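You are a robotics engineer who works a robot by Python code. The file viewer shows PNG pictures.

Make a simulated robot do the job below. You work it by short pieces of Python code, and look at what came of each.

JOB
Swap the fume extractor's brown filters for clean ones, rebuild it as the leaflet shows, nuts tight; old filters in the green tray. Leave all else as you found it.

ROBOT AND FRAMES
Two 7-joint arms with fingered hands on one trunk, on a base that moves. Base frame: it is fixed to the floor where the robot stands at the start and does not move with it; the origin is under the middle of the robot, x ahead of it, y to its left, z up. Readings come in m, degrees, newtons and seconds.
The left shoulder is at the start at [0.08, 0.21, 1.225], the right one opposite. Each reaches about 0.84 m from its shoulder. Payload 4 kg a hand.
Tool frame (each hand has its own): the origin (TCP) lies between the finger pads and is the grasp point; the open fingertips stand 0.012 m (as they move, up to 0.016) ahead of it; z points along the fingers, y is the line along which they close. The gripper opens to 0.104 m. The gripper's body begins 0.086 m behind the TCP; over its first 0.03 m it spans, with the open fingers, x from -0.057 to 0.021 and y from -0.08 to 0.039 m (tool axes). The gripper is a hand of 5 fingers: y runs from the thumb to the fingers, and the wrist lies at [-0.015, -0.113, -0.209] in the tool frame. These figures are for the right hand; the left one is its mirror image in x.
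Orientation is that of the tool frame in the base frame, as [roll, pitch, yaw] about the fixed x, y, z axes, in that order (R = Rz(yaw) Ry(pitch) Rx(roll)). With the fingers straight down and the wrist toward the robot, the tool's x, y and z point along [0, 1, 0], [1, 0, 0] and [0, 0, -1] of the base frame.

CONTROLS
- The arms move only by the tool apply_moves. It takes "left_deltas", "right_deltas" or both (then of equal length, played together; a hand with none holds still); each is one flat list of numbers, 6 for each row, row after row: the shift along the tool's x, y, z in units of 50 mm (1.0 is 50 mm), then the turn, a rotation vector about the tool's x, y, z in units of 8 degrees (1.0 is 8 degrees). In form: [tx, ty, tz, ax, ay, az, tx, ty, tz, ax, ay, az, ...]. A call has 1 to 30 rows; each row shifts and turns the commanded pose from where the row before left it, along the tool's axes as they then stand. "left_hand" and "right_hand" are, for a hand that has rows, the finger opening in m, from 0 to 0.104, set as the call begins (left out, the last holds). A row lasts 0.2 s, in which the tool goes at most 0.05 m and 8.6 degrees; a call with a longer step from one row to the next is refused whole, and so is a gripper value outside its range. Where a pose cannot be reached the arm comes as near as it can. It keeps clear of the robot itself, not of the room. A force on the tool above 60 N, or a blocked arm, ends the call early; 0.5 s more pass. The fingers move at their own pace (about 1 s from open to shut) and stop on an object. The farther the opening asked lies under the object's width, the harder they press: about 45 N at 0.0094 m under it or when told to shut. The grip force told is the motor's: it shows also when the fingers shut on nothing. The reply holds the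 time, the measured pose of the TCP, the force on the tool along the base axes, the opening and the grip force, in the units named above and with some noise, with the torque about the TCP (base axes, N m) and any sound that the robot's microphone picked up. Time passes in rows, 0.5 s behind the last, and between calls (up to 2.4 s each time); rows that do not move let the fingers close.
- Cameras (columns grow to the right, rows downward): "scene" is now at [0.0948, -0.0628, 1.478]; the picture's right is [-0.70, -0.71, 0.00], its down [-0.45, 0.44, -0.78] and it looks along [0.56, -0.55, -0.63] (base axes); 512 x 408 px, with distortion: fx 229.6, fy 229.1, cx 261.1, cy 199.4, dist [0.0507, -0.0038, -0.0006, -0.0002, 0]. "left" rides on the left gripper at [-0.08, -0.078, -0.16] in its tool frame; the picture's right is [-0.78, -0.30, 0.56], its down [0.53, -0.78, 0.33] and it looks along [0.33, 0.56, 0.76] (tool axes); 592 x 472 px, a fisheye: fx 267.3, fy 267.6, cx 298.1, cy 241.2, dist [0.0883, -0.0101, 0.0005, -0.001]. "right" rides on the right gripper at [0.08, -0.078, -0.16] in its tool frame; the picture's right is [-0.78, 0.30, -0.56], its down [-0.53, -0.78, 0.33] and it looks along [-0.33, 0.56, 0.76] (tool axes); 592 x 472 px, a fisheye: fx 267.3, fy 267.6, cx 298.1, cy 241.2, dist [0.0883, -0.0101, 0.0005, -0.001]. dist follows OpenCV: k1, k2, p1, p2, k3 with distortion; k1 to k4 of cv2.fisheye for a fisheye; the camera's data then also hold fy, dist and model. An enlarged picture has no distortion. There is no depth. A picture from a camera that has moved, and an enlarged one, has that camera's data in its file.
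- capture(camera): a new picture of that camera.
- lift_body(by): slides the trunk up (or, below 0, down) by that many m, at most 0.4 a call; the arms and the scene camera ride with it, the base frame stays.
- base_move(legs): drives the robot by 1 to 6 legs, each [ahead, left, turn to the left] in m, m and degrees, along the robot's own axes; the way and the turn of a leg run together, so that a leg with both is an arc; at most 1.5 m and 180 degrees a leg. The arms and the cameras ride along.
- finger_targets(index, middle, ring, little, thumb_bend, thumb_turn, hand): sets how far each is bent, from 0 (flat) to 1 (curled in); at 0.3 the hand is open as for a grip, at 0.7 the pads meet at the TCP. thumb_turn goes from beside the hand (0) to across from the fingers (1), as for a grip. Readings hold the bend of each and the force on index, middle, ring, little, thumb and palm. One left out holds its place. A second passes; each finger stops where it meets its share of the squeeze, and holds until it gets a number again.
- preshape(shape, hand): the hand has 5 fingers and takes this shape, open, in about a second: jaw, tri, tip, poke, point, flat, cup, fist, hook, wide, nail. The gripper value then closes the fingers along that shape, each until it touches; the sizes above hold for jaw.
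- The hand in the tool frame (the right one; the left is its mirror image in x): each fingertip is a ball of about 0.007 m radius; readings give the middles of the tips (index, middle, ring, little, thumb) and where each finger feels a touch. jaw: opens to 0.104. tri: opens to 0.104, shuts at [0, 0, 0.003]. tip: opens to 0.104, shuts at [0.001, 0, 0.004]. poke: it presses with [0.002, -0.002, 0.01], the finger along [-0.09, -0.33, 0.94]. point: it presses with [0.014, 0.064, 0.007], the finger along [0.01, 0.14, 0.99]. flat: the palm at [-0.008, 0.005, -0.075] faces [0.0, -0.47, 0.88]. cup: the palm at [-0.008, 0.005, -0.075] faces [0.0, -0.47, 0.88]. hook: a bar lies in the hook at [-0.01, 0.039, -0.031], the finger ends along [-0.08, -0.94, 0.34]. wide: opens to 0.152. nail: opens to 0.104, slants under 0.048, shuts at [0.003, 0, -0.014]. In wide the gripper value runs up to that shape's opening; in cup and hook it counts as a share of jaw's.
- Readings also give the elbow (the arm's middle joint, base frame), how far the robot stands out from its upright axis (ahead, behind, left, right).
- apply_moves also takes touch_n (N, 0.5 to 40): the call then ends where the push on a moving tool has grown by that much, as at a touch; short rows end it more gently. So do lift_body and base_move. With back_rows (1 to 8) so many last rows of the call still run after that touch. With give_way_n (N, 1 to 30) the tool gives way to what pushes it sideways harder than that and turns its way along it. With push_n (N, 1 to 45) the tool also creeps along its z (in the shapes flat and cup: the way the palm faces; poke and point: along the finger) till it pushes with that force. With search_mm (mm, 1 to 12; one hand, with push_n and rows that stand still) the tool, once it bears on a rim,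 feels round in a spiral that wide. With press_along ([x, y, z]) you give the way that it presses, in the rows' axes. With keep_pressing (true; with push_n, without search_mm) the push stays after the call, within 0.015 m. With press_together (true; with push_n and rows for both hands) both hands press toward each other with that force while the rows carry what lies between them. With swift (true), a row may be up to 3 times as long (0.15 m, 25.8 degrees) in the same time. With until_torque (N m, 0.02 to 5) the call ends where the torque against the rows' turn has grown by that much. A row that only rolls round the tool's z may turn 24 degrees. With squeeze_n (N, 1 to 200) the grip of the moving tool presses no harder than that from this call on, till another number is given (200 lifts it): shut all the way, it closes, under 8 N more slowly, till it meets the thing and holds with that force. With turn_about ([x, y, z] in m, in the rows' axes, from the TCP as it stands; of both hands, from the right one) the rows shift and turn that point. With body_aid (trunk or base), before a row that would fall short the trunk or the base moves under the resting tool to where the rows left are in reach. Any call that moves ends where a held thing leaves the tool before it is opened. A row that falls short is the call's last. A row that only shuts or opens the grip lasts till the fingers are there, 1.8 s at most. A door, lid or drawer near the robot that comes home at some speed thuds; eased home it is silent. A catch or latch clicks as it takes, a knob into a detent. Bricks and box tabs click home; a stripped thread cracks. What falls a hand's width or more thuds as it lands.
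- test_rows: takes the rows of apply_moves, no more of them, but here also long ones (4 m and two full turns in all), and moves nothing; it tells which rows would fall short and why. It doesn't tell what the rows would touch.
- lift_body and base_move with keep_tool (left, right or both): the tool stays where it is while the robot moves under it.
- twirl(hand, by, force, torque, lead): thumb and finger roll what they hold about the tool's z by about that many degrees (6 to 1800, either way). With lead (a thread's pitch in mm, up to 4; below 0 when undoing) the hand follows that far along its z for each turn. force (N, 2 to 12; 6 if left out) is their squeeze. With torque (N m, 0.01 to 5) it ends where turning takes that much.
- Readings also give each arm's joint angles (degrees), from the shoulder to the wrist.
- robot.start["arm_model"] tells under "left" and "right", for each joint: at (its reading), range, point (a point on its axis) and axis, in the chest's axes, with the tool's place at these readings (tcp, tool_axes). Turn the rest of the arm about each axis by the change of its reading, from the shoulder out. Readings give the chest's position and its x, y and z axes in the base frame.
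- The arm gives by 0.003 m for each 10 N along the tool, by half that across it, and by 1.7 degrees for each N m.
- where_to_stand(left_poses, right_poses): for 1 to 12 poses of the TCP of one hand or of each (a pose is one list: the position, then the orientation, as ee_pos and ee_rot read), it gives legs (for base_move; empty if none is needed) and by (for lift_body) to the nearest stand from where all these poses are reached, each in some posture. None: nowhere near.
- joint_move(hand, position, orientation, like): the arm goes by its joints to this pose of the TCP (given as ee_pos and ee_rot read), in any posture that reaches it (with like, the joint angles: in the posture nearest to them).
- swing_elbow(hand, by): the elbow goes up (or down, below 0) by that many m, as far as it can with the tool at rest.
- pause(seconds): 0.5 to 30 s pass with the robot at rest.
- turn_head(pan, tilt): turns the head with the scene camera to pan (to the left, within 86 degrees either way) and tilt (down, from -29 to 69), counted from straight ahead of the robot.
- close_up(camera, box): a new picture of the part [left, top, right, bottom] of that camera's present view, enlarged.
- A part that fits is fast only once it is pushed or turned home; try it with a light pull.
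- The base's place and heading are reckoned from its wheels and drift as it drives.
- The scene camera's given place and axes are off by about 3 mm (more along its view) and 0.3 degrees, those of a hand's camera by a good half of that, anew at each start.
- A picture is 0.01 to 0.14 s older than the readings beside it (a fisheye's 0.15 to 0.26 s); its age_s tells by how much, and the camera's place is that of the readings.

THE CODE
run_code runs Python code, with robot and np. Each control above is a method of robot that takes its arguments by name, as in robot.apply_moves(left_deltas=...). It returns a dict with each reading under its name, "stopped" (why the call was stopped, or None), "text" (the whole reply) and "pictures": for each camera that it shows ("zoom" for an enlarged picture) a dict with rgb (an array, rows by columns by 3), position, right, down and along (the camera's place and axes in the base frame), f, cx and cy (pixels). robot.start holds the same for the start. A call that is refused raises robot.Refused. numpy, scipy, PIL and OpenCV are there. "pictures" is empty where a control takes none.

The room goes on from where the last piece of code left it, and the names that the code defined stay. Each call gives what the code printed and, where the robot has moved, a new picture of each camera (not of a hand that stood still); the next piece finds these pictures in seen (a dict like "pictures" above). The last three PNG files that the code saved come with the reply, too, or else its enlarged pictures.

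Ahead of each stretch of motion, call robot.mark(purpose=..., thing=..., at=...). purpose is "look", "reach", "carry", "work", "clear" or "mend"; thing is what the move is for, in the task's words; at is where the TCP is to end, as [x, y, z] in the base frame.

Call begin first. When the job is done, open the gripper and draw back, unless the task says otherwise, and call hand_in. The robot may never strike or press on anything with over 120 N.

Request:
begin()

```text
The code runs in /workdir/runs/start0.
time_s: 0.0
left_ee_pos: [0.5923, -0.0174, 1.1475]
left_ee_rot: [-179.8, 0.0, 90.0]
left_contact_force: [-0.2, -0.3, -0.8]
left_ft_torque: [0.01, 0.0, 0.0]
left_gripper_width: 0.1039
left_grasp_force: 0.2
left_shape: jaw
left_bend: [0.3, 0.3, 0.3, 0.3, 0.3, 0.97]
left_finger forces: [0.1, 0.0, 0.0, 0.1, 0.0, 0.0]
left_fingertips: [[-0.0059, 0.0577, 0.0037], [0.0108, 0.0595, 0.004], [0.0282, 0.0599, 0.0003], [0.0431, 0.057, -0.0189], [0.0005, -0.0588, 0.0017]]
left_joint angles: [-20.8, 72.0, -11.9, 70.4, -5.4, -108.5, 24.7]
left_elbow: [0.3431, 0.113, 1.1148]
right_ee_pos: [0.3502, -0.4666, 1.1098]
right_ee_rot: [-179.9, -0.1, 89.9]
right_contact_force: [0.0, -0.3, 0.0]
right_ft_torque: [-0.01, 0.0, -0.01]
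right_gripper_width: 0.1036
right_grasp_force: 0.0
right_shape: jaw
right_bend: [0.3, 0.3, 0.3, 0.3, 0.3, 0.97]
right_finger forces: [0.0, 0.0, 0.0, 0.0, 0.0, 0.0]
right_fingertips: [[0.0061, 0.0577, 0.0033], [-0.011, 0.058, 0.0044], [-0.0281, 0.059, 0.0002], [-0.0429, 0.0564, -0.0193], [0.0002, -0.0595, 0.0017]]
right_joint angles: [82.5, 58.2, -26.7, 107.0, 65.1, -115.4, -9.3]
right_elbow: [0.1043, -0.4558, 1.0507]
trunk travel left (down, up): [-0.6, 0.24]
robot x, y, heading: [0.0028, 0.0006, -0.4]
stands out: [0.668, 0.27, 0.291, 0.529]
chest position: [0.0025, -0.0024, 1.2237]
chest axes: [[1.0, 0.0, -0.0024], [0.0, 1.0, 0.0017], [0.0024, -0.0017, 1.0]]
head pan, tilt: [-44.6, 38.5]
at 0 s; pictures: scene, right, left
```

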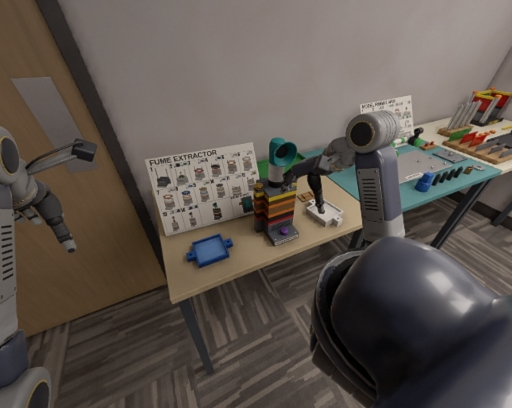

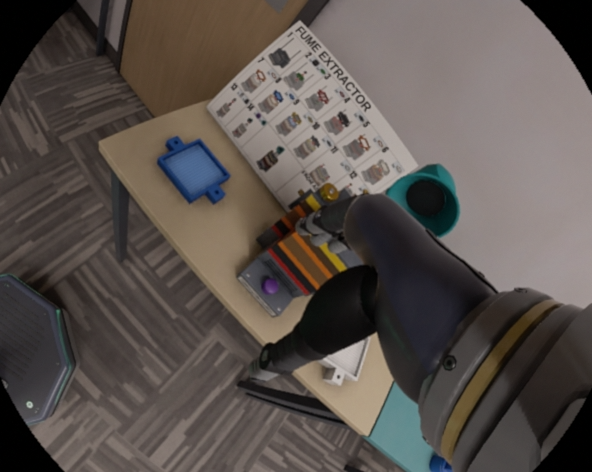

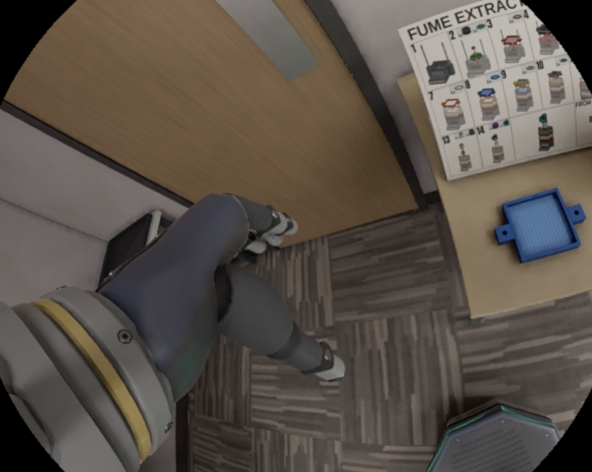

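```python
import numpy as np
from PIL import Image
print(robot.start.keys())
print(robot.start['arm_model'])
for k,v in robot.start['pictures'].items():
    print(k,{a:b for a,b in v.items() if a!='rgb'})
r=robot.close_up(camera='scene',box=[140,135,265,240])
print(r['text'])
r=robot.close_up(camera='scene',box=[235,125,365,255])
r=robot.close_up(camera='right',box=[200,10,430,230])
```

```text
dict_keys(['stopped', 'text', 'time_s', 'left_ee_pos', 'left_ee_rot', 'left_contact_force', 'left_ft_torque', 'left_gripper_width', 'left_grasp_force', 'left_shape', 'left_bend', 'left_finger forces', 'left_fingertips', 'left_joint angles', 'left_elbow', 'right_ee_pos', 'right_ee_rot', 'right_contact_force', 'right_ft_torque', 'right_gripper_width', 'right_grasp_force', 'right_shape', 'right_bend', 'right_finger forces', 'right_fingertips', 'right_joint angles', 'right_elbow', 'trunk travel left (down, up)', 'robot x, y, heading', 'stands out', 'chest position', 'chest axes', 'head pan, tilt', 'pictures', 'arm_model'])
{'left': {'at': [-20.84, 72.01, -11.9, 70.4, -5.39, -108.55, 24.74], 'range': [[-107.0, 107.0], [-66.0, 124.0], [-147.0, 147.0], [2.0, 147.0], [-164.0, 164.0], [-115.0, 115.0], [-172.0, 172.0]], 'point': [[0.0769, 0.2121, 0.0699], [0.0771, 0.212, -0.0001], [0.1571, 0.1815, -0.0276], [0.3398, 0.1163, -0.1105], [0.3718, 0.0828, -0.0241], [0.4724, 0.0022, 0.134], [0.5148, 0.0021, 0.0783]], 'axis': [[-0.0024, 0.0017, 1.0], [-0.3558, -0.9346, 0.0007], [-0.8896, 0.3389, 0.3061], [-0.4072, -0.8922, -0.1956], [-0.4933, 0.395, -0.775], [-0.3333, -0.9088, -0.2511], [-0.6048, 0.0018, 0.7963]], 'slides': [False, False, False, False, False, False, False], 'tcp': [0.5867, -0.0133, -0.0748], 'tool_axes': [[0.0, 1.0, -0.0022], [1.0, 0.0, 0.0038], [0.0038, -0.0022, -1.0]]}, 'right':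 {'at': [82.49, 58.17, -26.75, 106.96, 65.14, -115.37, -9.25], 'range': [[-107.0, 107.0], [-66.0, 124.0], [-147.0, 147.0], [2.0, 147.0], [-164.0, 164.0], [-115.0, 115.0], [-172.0, 172.0]], 'point': [[0.0769, -0.2079, 0.0706], [0.0771, -0.208, 0.0006], [0.0872, -0.2839, -0.0467], [0.1006, -0.4528, -0.1723], [0.1388, -0.4481, -0.0821], [0.2309, -0.4773, 0.0976], [0.2732, -0.4774, 0.0418]], 'axis': [[0.0024, -0.0017, -1.0], [-0.9914, -0.1306, -0.0022], [0.1123, -0.8432, -0.5257], [-0.8553, -0.3513, 0.3809], [0.4511, -0.1432, 0.8809], [-0.1282, -0.9872, -0.0949], [0.6047, -0.002, -0.7964]], 'slides': [False, False, False, False, False, False, False], 'tcp': [0.3451, -0.4628, -0.1113], 'tool_axes': [[0.0002, 1.0, -0.0024], [1.0, -0.0002, 0.0036], [0.0036, -0.0024, -1.0]]}}
scene {'position': array([ 0.0948, -0.0628,  1.478 ]), 'right': array([-7.020e-01, -7.122e-01,  5.000e-04]), 'down': array([-0.4456,  0.4387, -0.7804]), 'along': array([ 0.5556, -0.548 , -0.6253]), 'f': 229.6, 'cx': 261.1, 'cy': 199.4, 'fy': 229.1, 'dist': array([ 0.0507, -0.0038, -0.0006, -0.0002,  0.    ]), 'model': 'radial', 'age_s': 0.087}
right {'position': array([ 0.2732, -0.3858,  1.2699]), 'right': array([ 0.297 , -0.7769,  0.5552]), 'down': array([-0.7779, -0.5341, -0.3311]), 'along': array([ 0.5538, -0.3336, -0.7629]), 'f': 267.3, 'cx': 298.1, 'cy': 241.2, 'fy': 267.6, 'dist': array([ 0.0883, -0.0101,  0.0005, -0.001 ]), 'model': 'fisheye', 'age_s': 0.18}
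left {'position': array([ 0.5143, -0.0974,  1.3077]), 'right': array([-0.2968, -0.7741, -0.5591]), 'down': array([-0.7773,  0.5361, -0.3295]), 'along': array([ 0.5548,  0.3368, -0.7607]), 'f': 267.3, 'cx': 298.1, 'cy': 241.2, 'fy': 267.6, 'dist': array([ 0.0883, -0.0101,  0.0005, -0.001 ]), 'model': 'fisheye', 'age_s': 0.172}
3.91 times; it has an f, cx and cy of its own
at 0 s; pictures: 002_zoom.png, 003_zoom.png, 004_zoom.png
```

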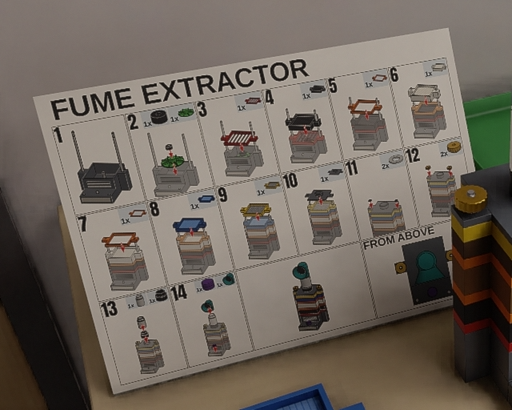

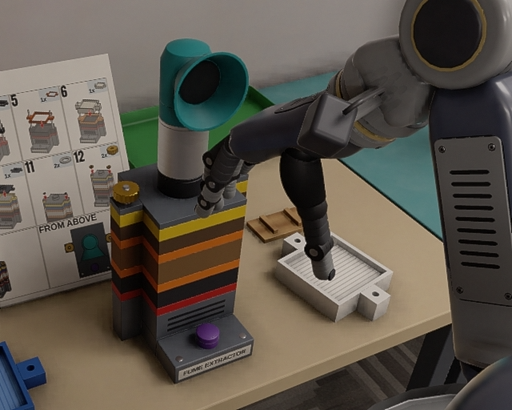

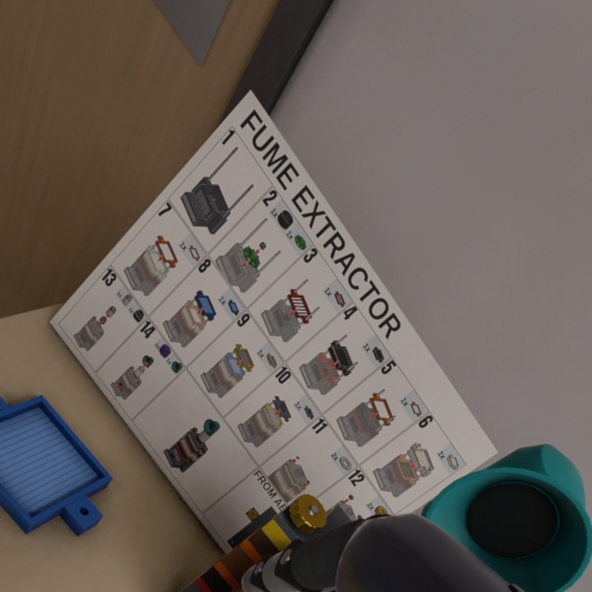

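```python
import cv2
def zoom(cam,box,name=None,scale=2):
    r=robot.close_up(camera=cam,box=box)
    p=r['pictures']['zoom']
    if name:
        im=Image.fromarray(p['rgb']); im=im.resize((int(im.width*scale),int(im.height*scale)),Image.LANCZOS); im.save(name)
    return p
zoom('scene',[148,148,205,193],'a.png')
zoom('scene',[200,140,260,188],'b.png')
zoom('scene',[156,180,220,232],'c.png')
```

```text
at 0 s; pictures: a.png, b.png, c.png
```

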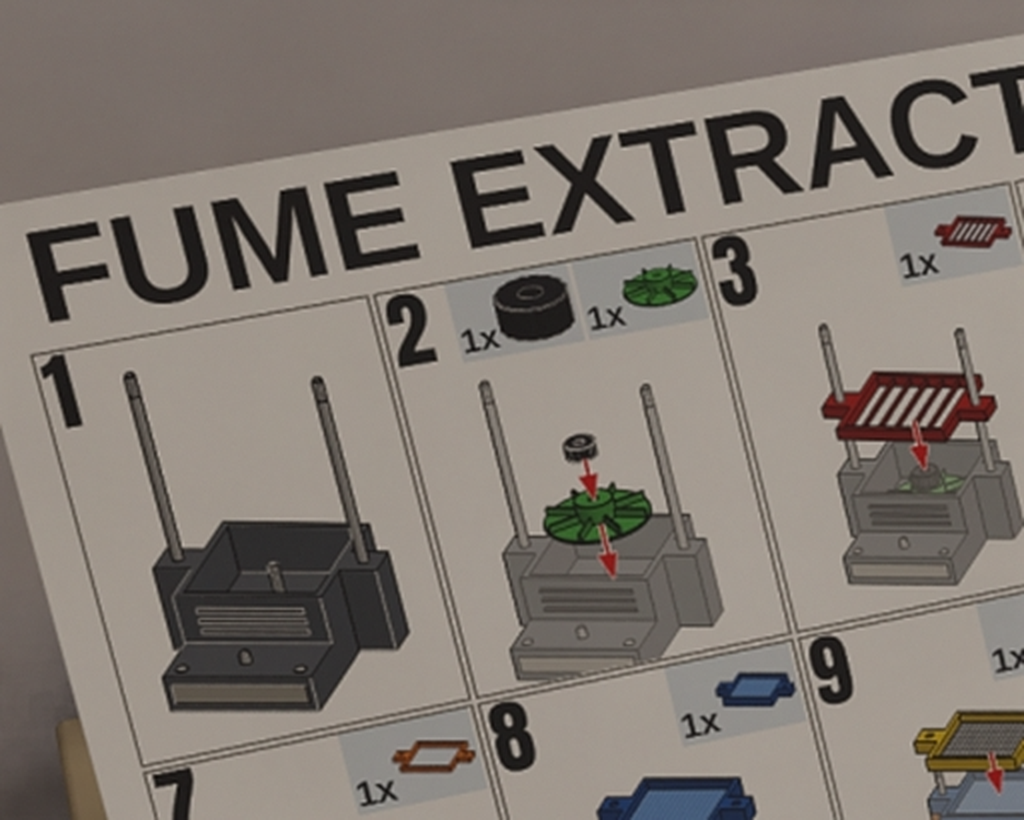

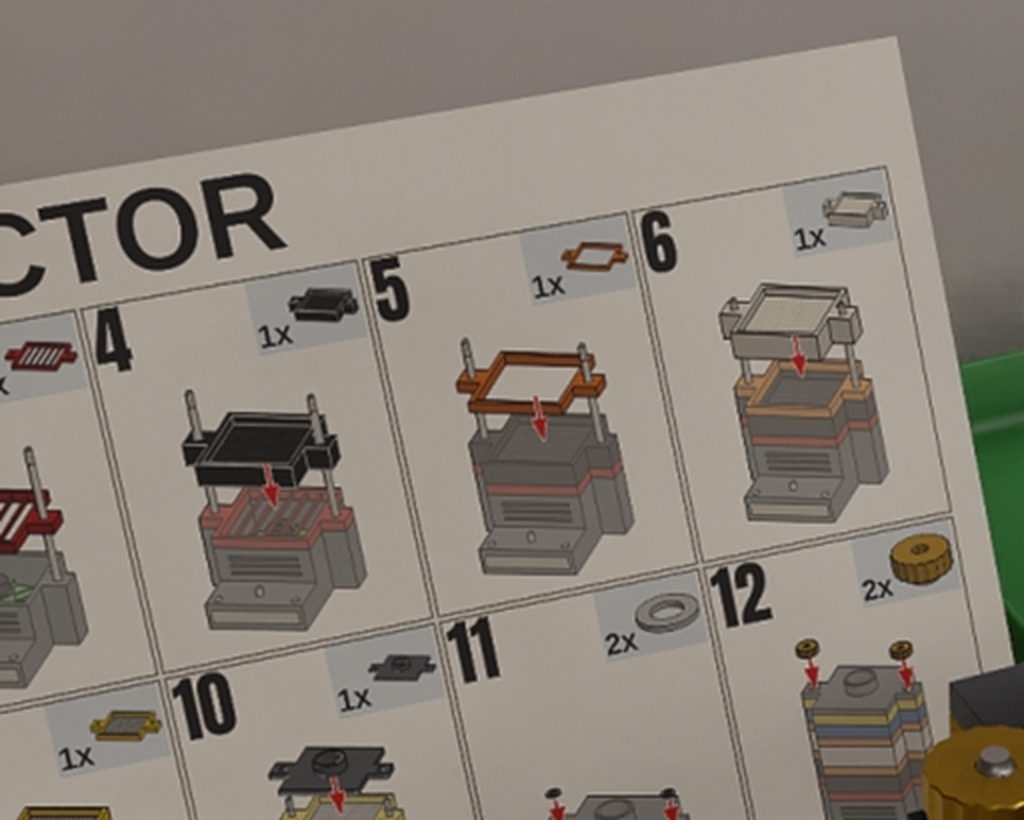

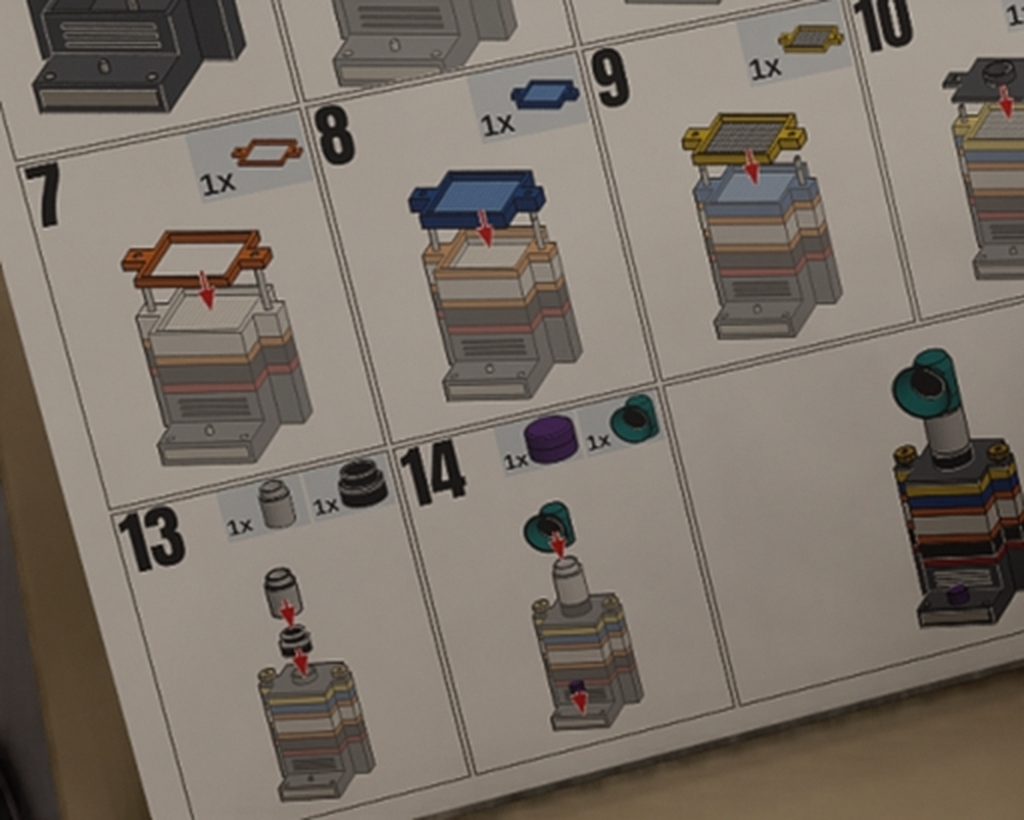

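```python
zoom('scene',[205,165,270,225],'a.png')
zoom('scene',[245,170,315,250],'b.png')
zoom('scene',[250,132,315,195],'c.png')
```

```text
at 0 s; pictures: a.png, b.png, c.png
```

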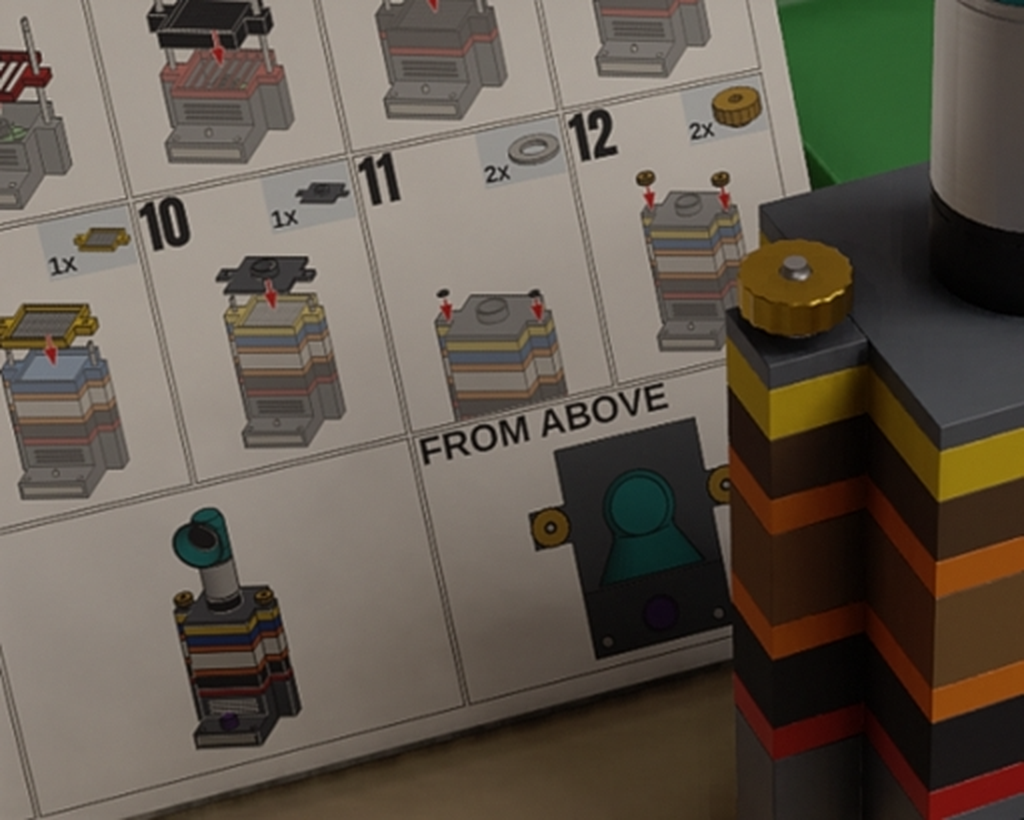

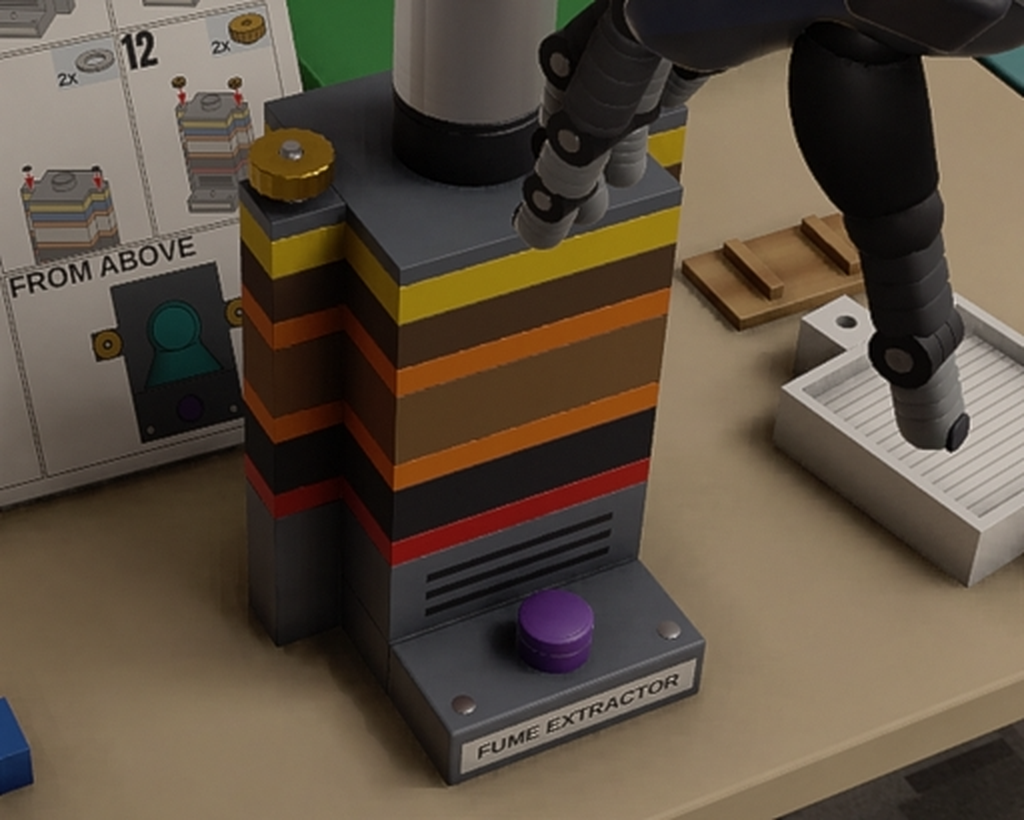

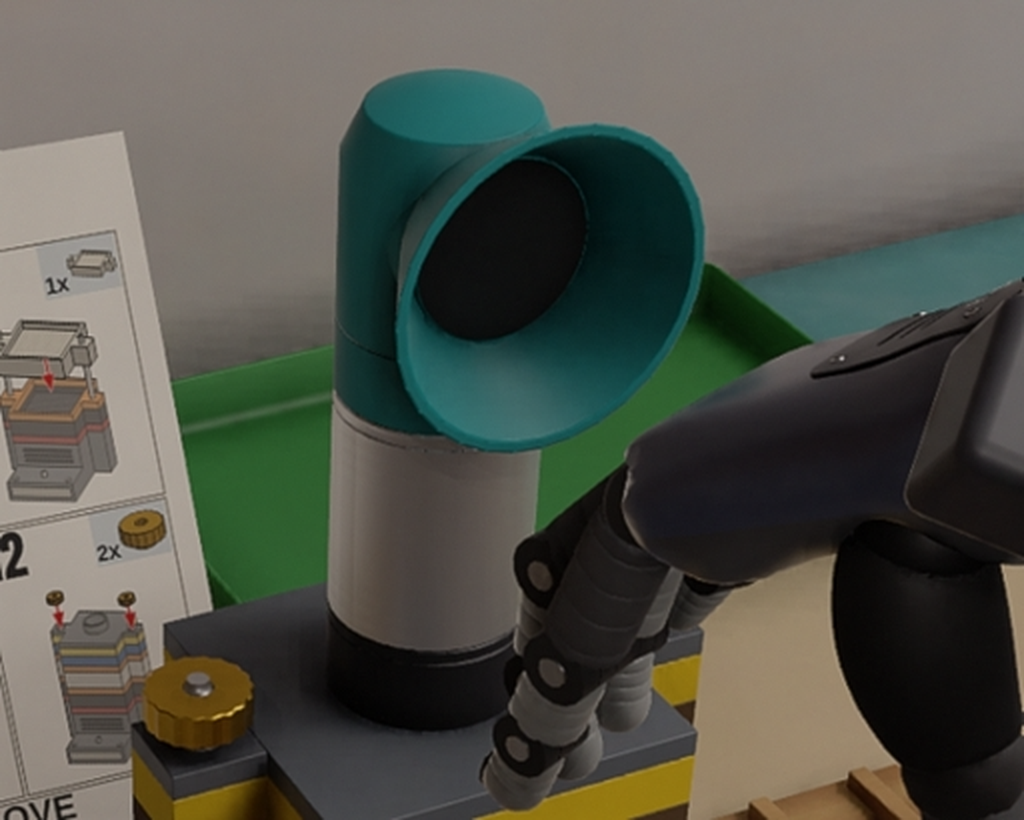

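```python
from scipy.spatial.transform import Rotation as Rot
def ray(p,u,v):
    f=p['f']; fy=p.get('fy',f)
    if p.get('model') in ('radial','fisheye') and p.get('dist') is not None and np.any(p['dist']):
        K=np.array([[f,0,p['cx']],[0,fy,p['cy']],[0,0,1.]])
        pt=np.array([[[u,v]]],float)
        if p['model']=='fisheye': x,y=cv2.fisheye.undistortPoints(pt,K,np.array(p['dist'],float))[0,0]
        else: x,y=cv2.undistortPoints(pt,K,np.array(p['dist'],float))[0,0]
    else:
        x=(u-p['cx'])/f; y=(v-p['cy'])/fy
    d=x*np.array(p['right'])+y*np.array(p['down'])+np.array(p['along'])
    return np.array(p['position'],float),d/np.linalg.norm(d)
def proj(p,X):
    X=np.atleast_2d(np.array(X,float))-p['position']
    c=np.stack([X@p['right'],X@p['down'],X@p['along']],1)
    f=p['f']; fy=p.get('fy',f)
    K=np.array([[f,0,p['cx']],[0,fy,p['cy']],[0,0,1.]])
    if p.get('model')=='fisheye':
        return cv2.fisheye.projectPoints(c[None],np.zeros(3),np.zeros(3),K,np.array(p['dist'],float))[0][0]
    if p.get('model')=='radial':
        return cv2.projectPoints(c,np.zeros(3),np.zeros(3),K,np.array(p['dist'],float))[0][:,0]
    return np.stack([c[:,0]/c[:,2]*f+p['cx'],c[:,1]/c[:,2]*fy+p['cy']],1)
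def onz(p,u,v,z):
    o,d=ray(p,u,v); return o+d*(z-o[2])/d[2]
def tri(*obs):
    A=np.zeros((3,3));b=np.zeros(3);R=[]
    for p,u,v in obs:
        o,d=ray(p,u,v); M=np.eye(3)-np.outer(d,d); A+=M;b+=M@o;R.append((o,M))
    X=np.linalg.solve(A,b)
    return X,[round(float(np.linalg.norm(M@(X-o))),4) for o,M in R]
np.set_printoptions(precision=4,suppress=True)
S0=robot.start['pictures']
z1=zoom('scene',[180,215,250,280],'a.png')
z2=zoom('right',[140,120,250,220],'b.png')
z3=zoom('left',[480,170,592,280],'c.png')
print({a:b for a,b in z2.items() if a!='rgb'}, z2['rgb'].shape,z1['rgb'].shape,z3['rgb'].shape)
```

```text
{'position': array([ 0.2732, -0.3858,  1.2699]), 'right': array([ 0.297 , -0.7769,  0.5552]), 'down': array([-0.7779, -0.5341, -0.3311]), 'along': array([ 0.5538, -0.3336, -0.7629]), 'f': 1167.0, 'cx': 803.7, 'cy': 650.5, 'age_s': 0.18} (592, 592, 3) (410, 512, 3) (592, 592, 3)
at 0 s; pictures: a.png, b.png, c.png
```

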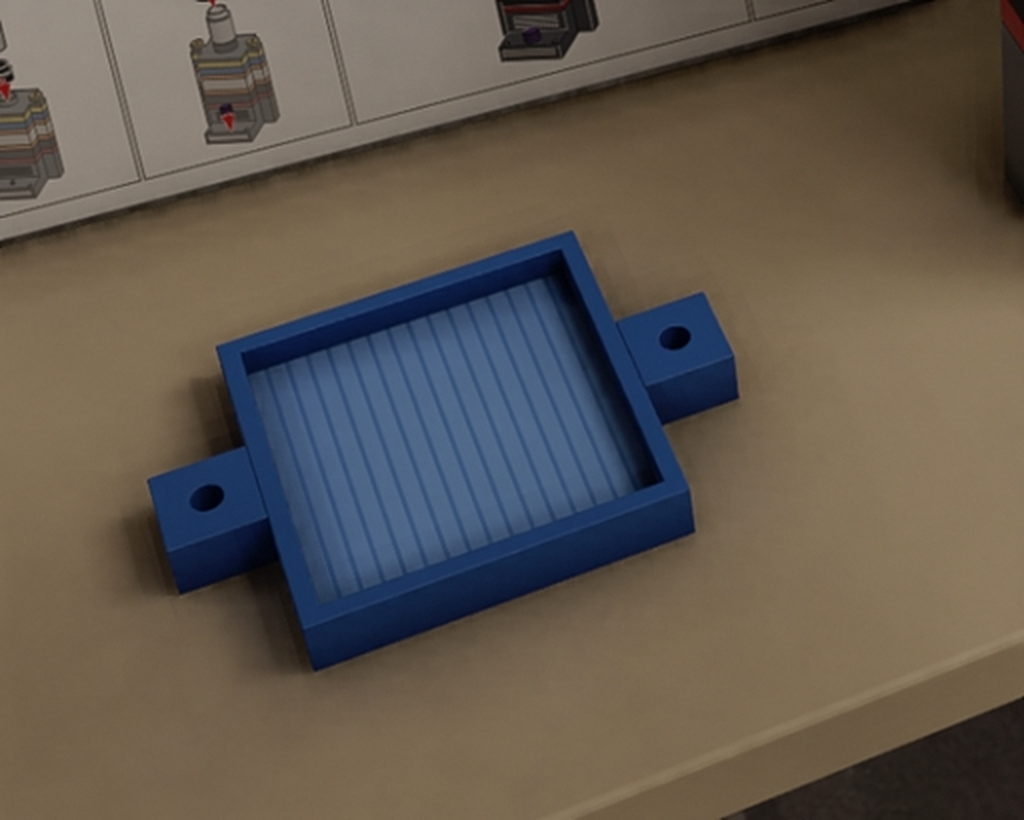

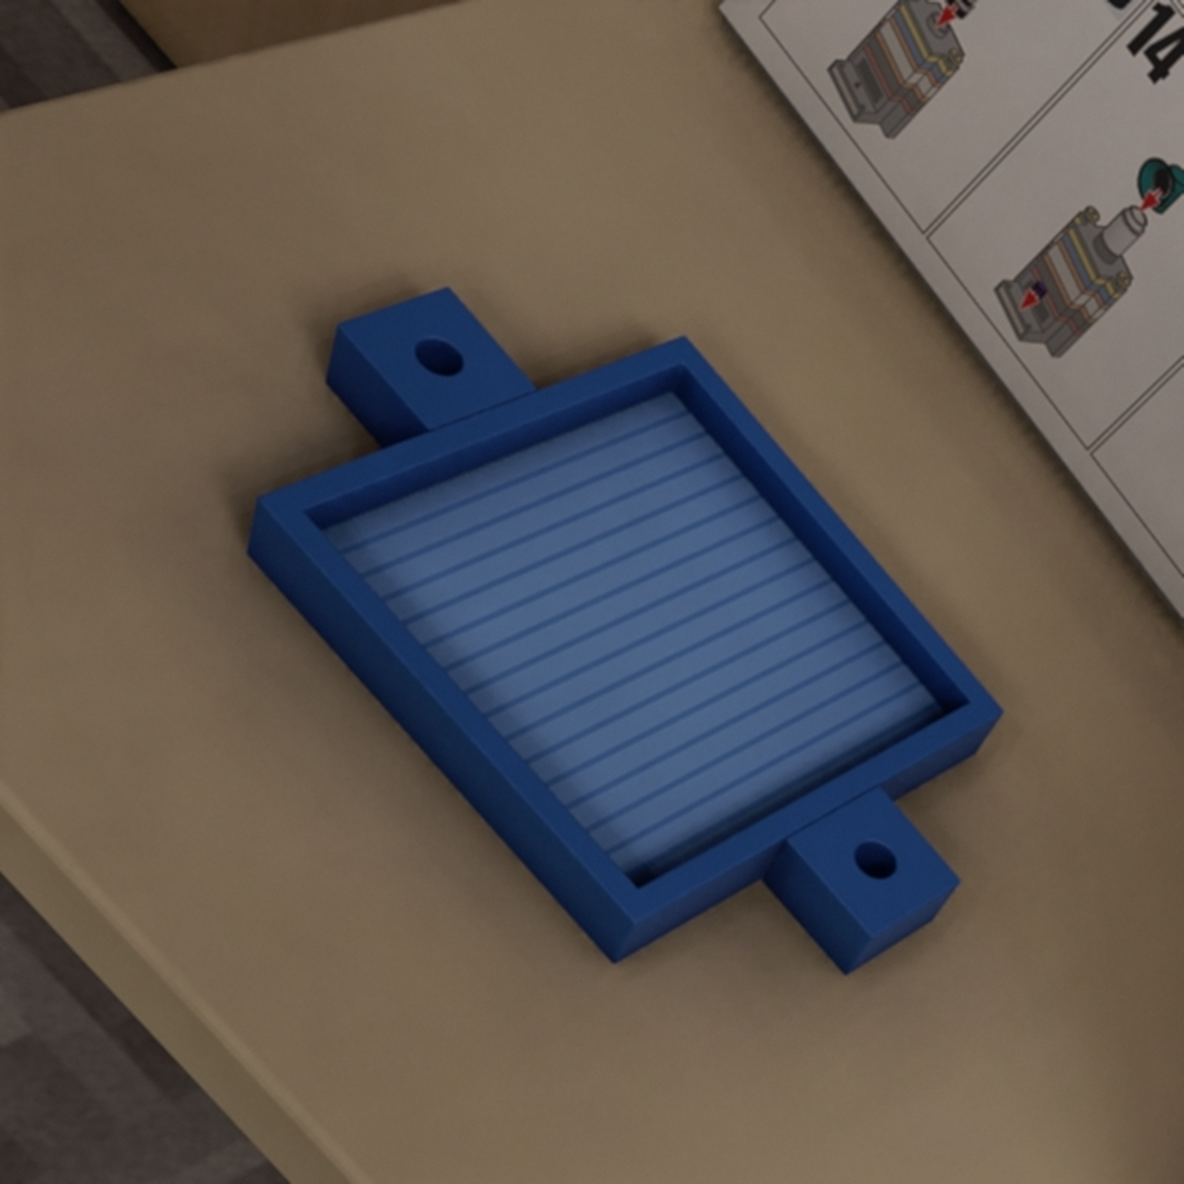

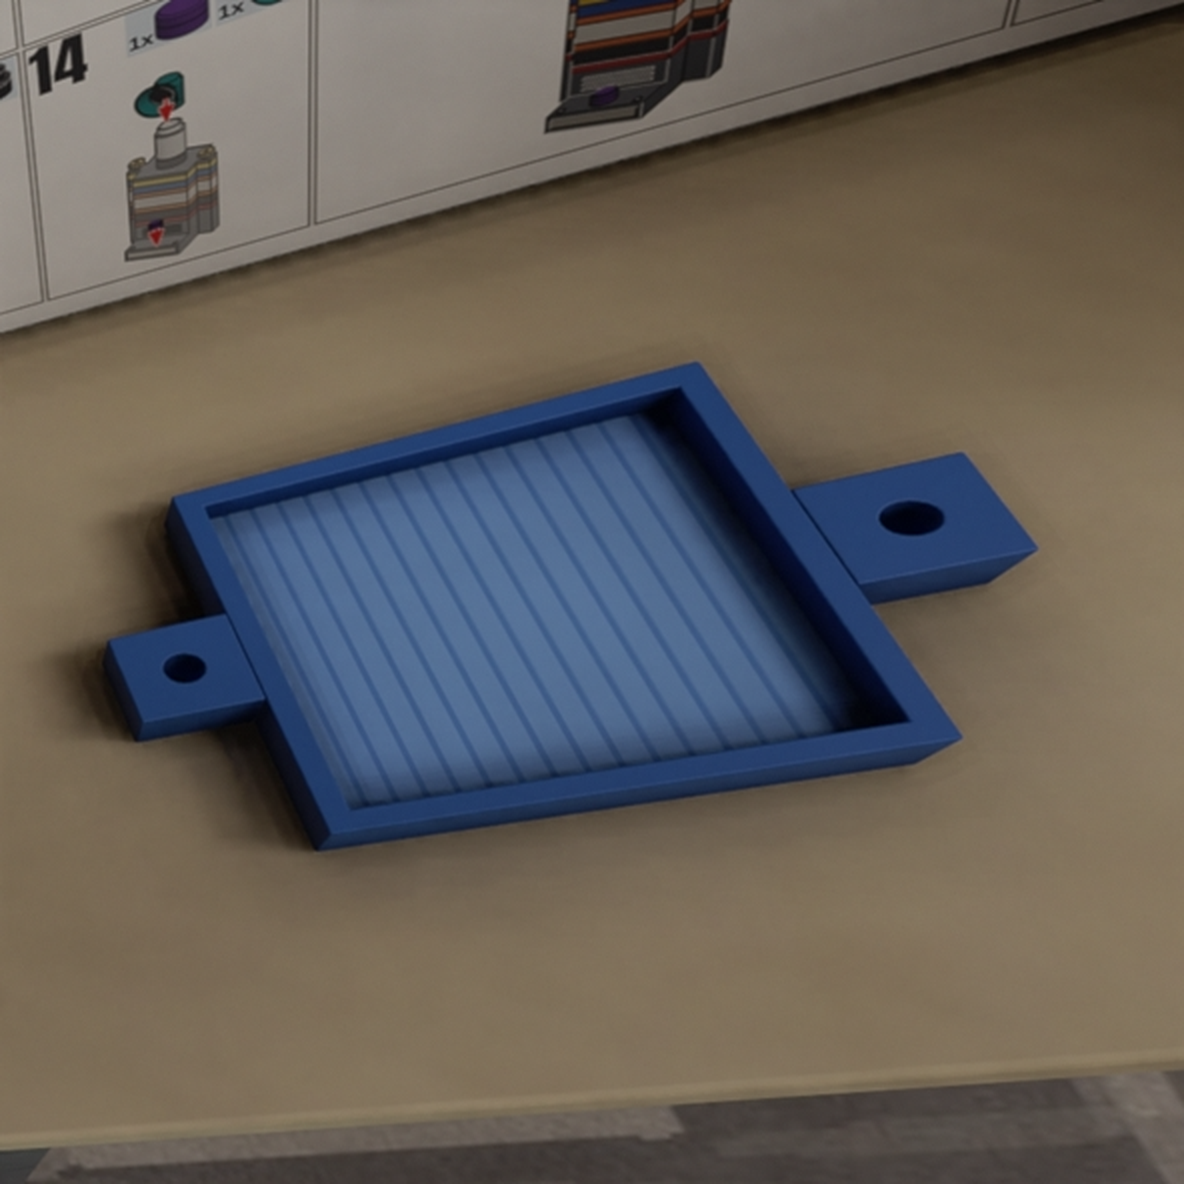

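```python
def T(*obs,s=2):
    return tri(*[(p,(u+.5)/s-.5,(v+.5)/s-.5) for p,u,v in obs])
def Z(p,u,v,z,s=2): return onz(p,(u+.5)/s-.5,(v+.5)/s-.5,z)
pts={'holeL':[(z1,207,497),(z2,439,357),(z3,184,667)],
'holeR':[(z1,675,338),(z2,875,860),(z3,912,518)],
'BL':[(z1,217,347),(z2,685,337),(z3,172,497)],
'BR':[(z1,574,231),(z2,1002,712),(z3,698,362)],
'FR':[(z1,690,487),(z2,637,921),(z3,962,738)],
'FL':[(z1,305,627),(z2,260,497),(z3,330,835)],
'FLb':[(z1,315,670),(z2,248,551),(z3,316,851)],
'FRb':[(z1,695,531),(z2,615,963),(z3,915,763)]}
B={}
for k,o in pts.items():
    B[k],e=T(*o); print(k,B[k],e)
n=np.linalg.norm
print(n(B['holeL']-B['holeR']),n(B['BL']-B['BR']),n(B['FL']-B['FR']),n(B['BL']-B['FL']),n(B['BR']-B['FR']))
sc=S0['scene']
for nm,(u,v) in dict(tFL=(171,301),tFR=(362,227),tBL=(156,207),door=(167,277)).items():
    print(nm,onz(sc,u,v,B['FLb'][2]))
z4=zoom('scene',[280,150,380,240],'a.png')
z5=zoom('right',[220,160,460,440],'b.png')
z6=zoom('scene',[330,80,512,240],'c.png')
```

```text
holeL [ 0.6371 -0.249   0.8132] [0.0011, 0.0011, 0.0012]
holeR [ 0.5908 -0.3796  0.8137] [0.0013, 0.0006, 0.0011]
BL [ 0.6844 -0.2807  0.8123] [0.001, 0.0008, 0.0013]
BR [ 0.6474 -0.3841  0.8131] [0.0011, 0.0006, 0.0012]
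FR [ 0.544  -0.3481  0.8138] [0.0012, 0.0007, 0.0007]
FL [ 0.5803 -0.2445  0.8133] [0.001, 0.0007, 0.0004]
FLb [ 0.5804 -0.2443  0.7942] [0.0012, 0.0008, 0.0008]
FRb [ 0.5441 -0.3481  0.794 ] [0.0014, 0.0007, 0.0008]
0.13851892981976568 0.10984585255775584 0.10976510434715338 0.11022709742550474 0.10941979616751617
tFL [ 0.5421 -0.1205  0.7942]
tFR [ 0.2822 -0.8297  0.7942]
tBL [ 0.9966 -0.2843  0.7942]
door [ 0.6274 -0.1502  0.7942]
at 0 s; pictures: a.png, b.png, c.png
```

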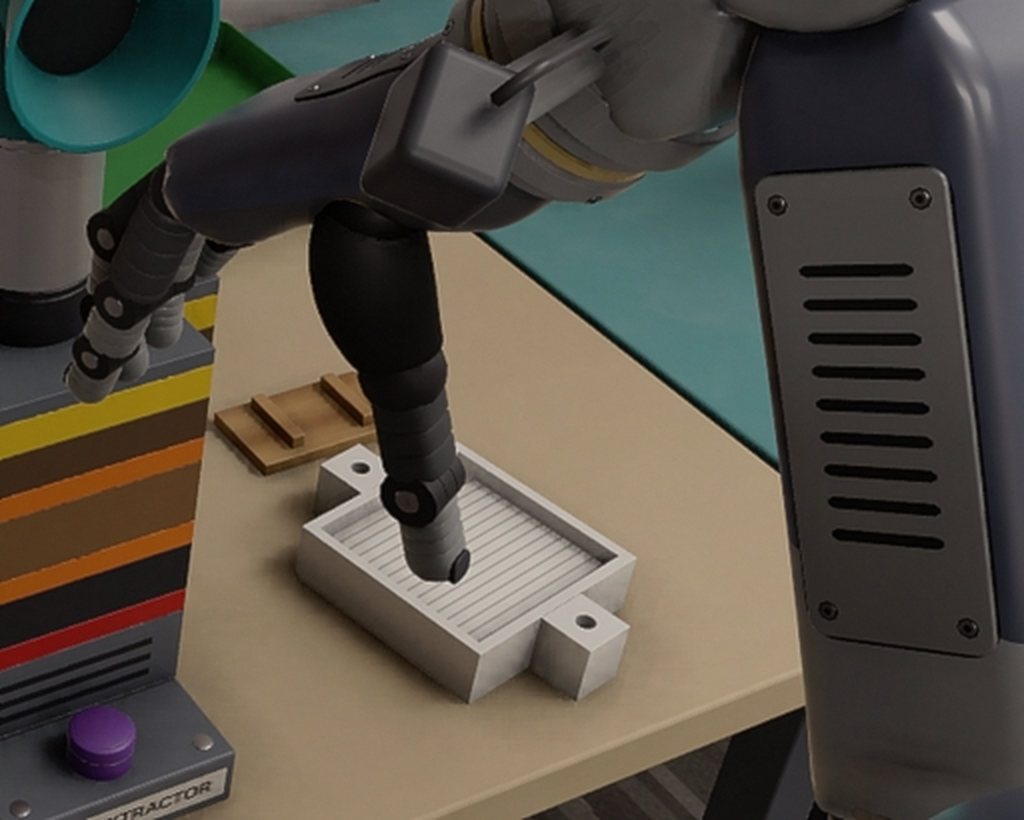

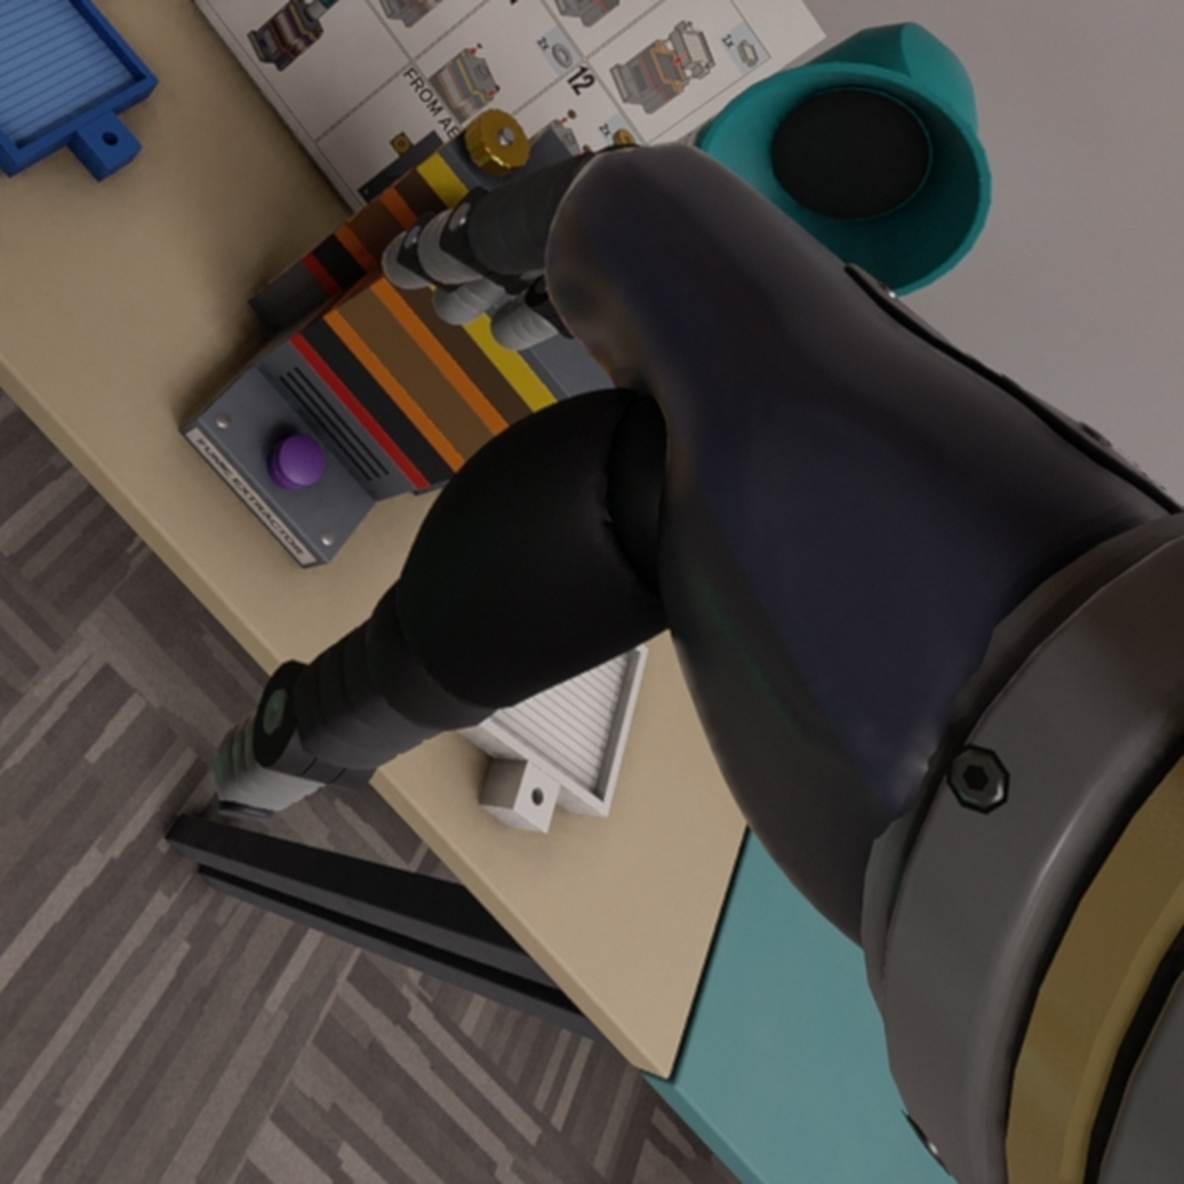

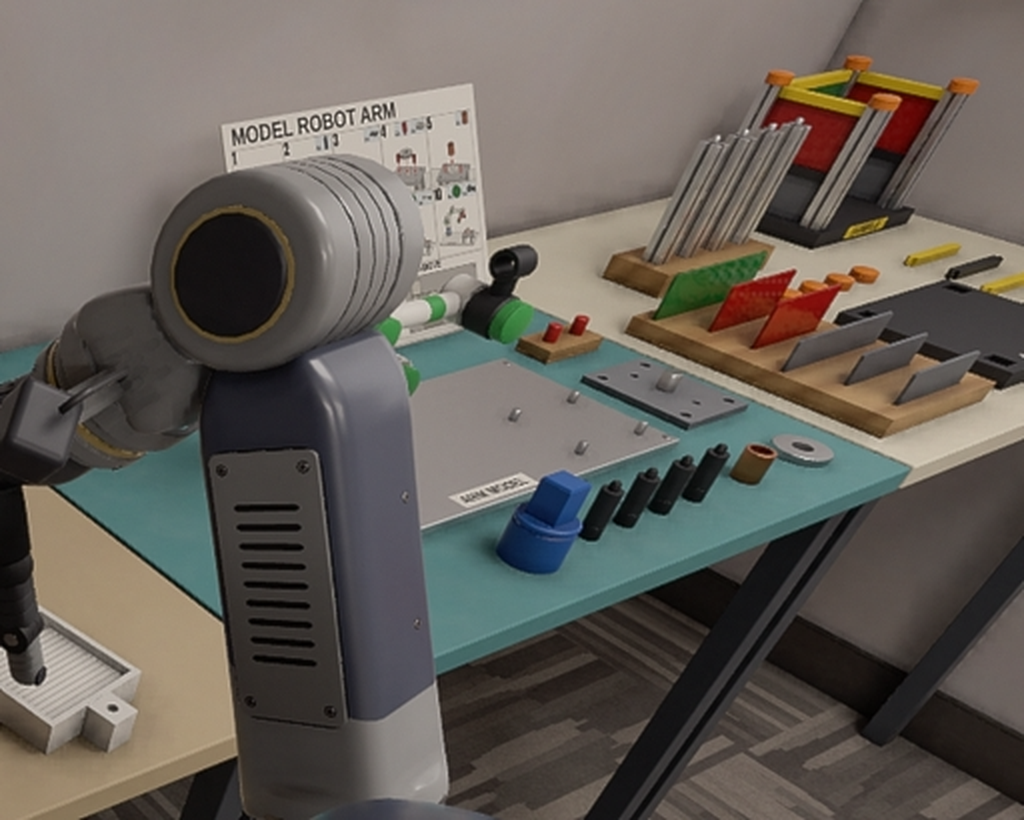

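```python
zt=0.794
ze=zoom('scene',[245,170,315,250],'a.png')
zh=zoom('scene',[250,132,315,195],'b.png')
zr=zoom('right',[230,170,350,330],'c.png')
```

```text
at 0 s; pictures: a.png, b.png, c.png
```

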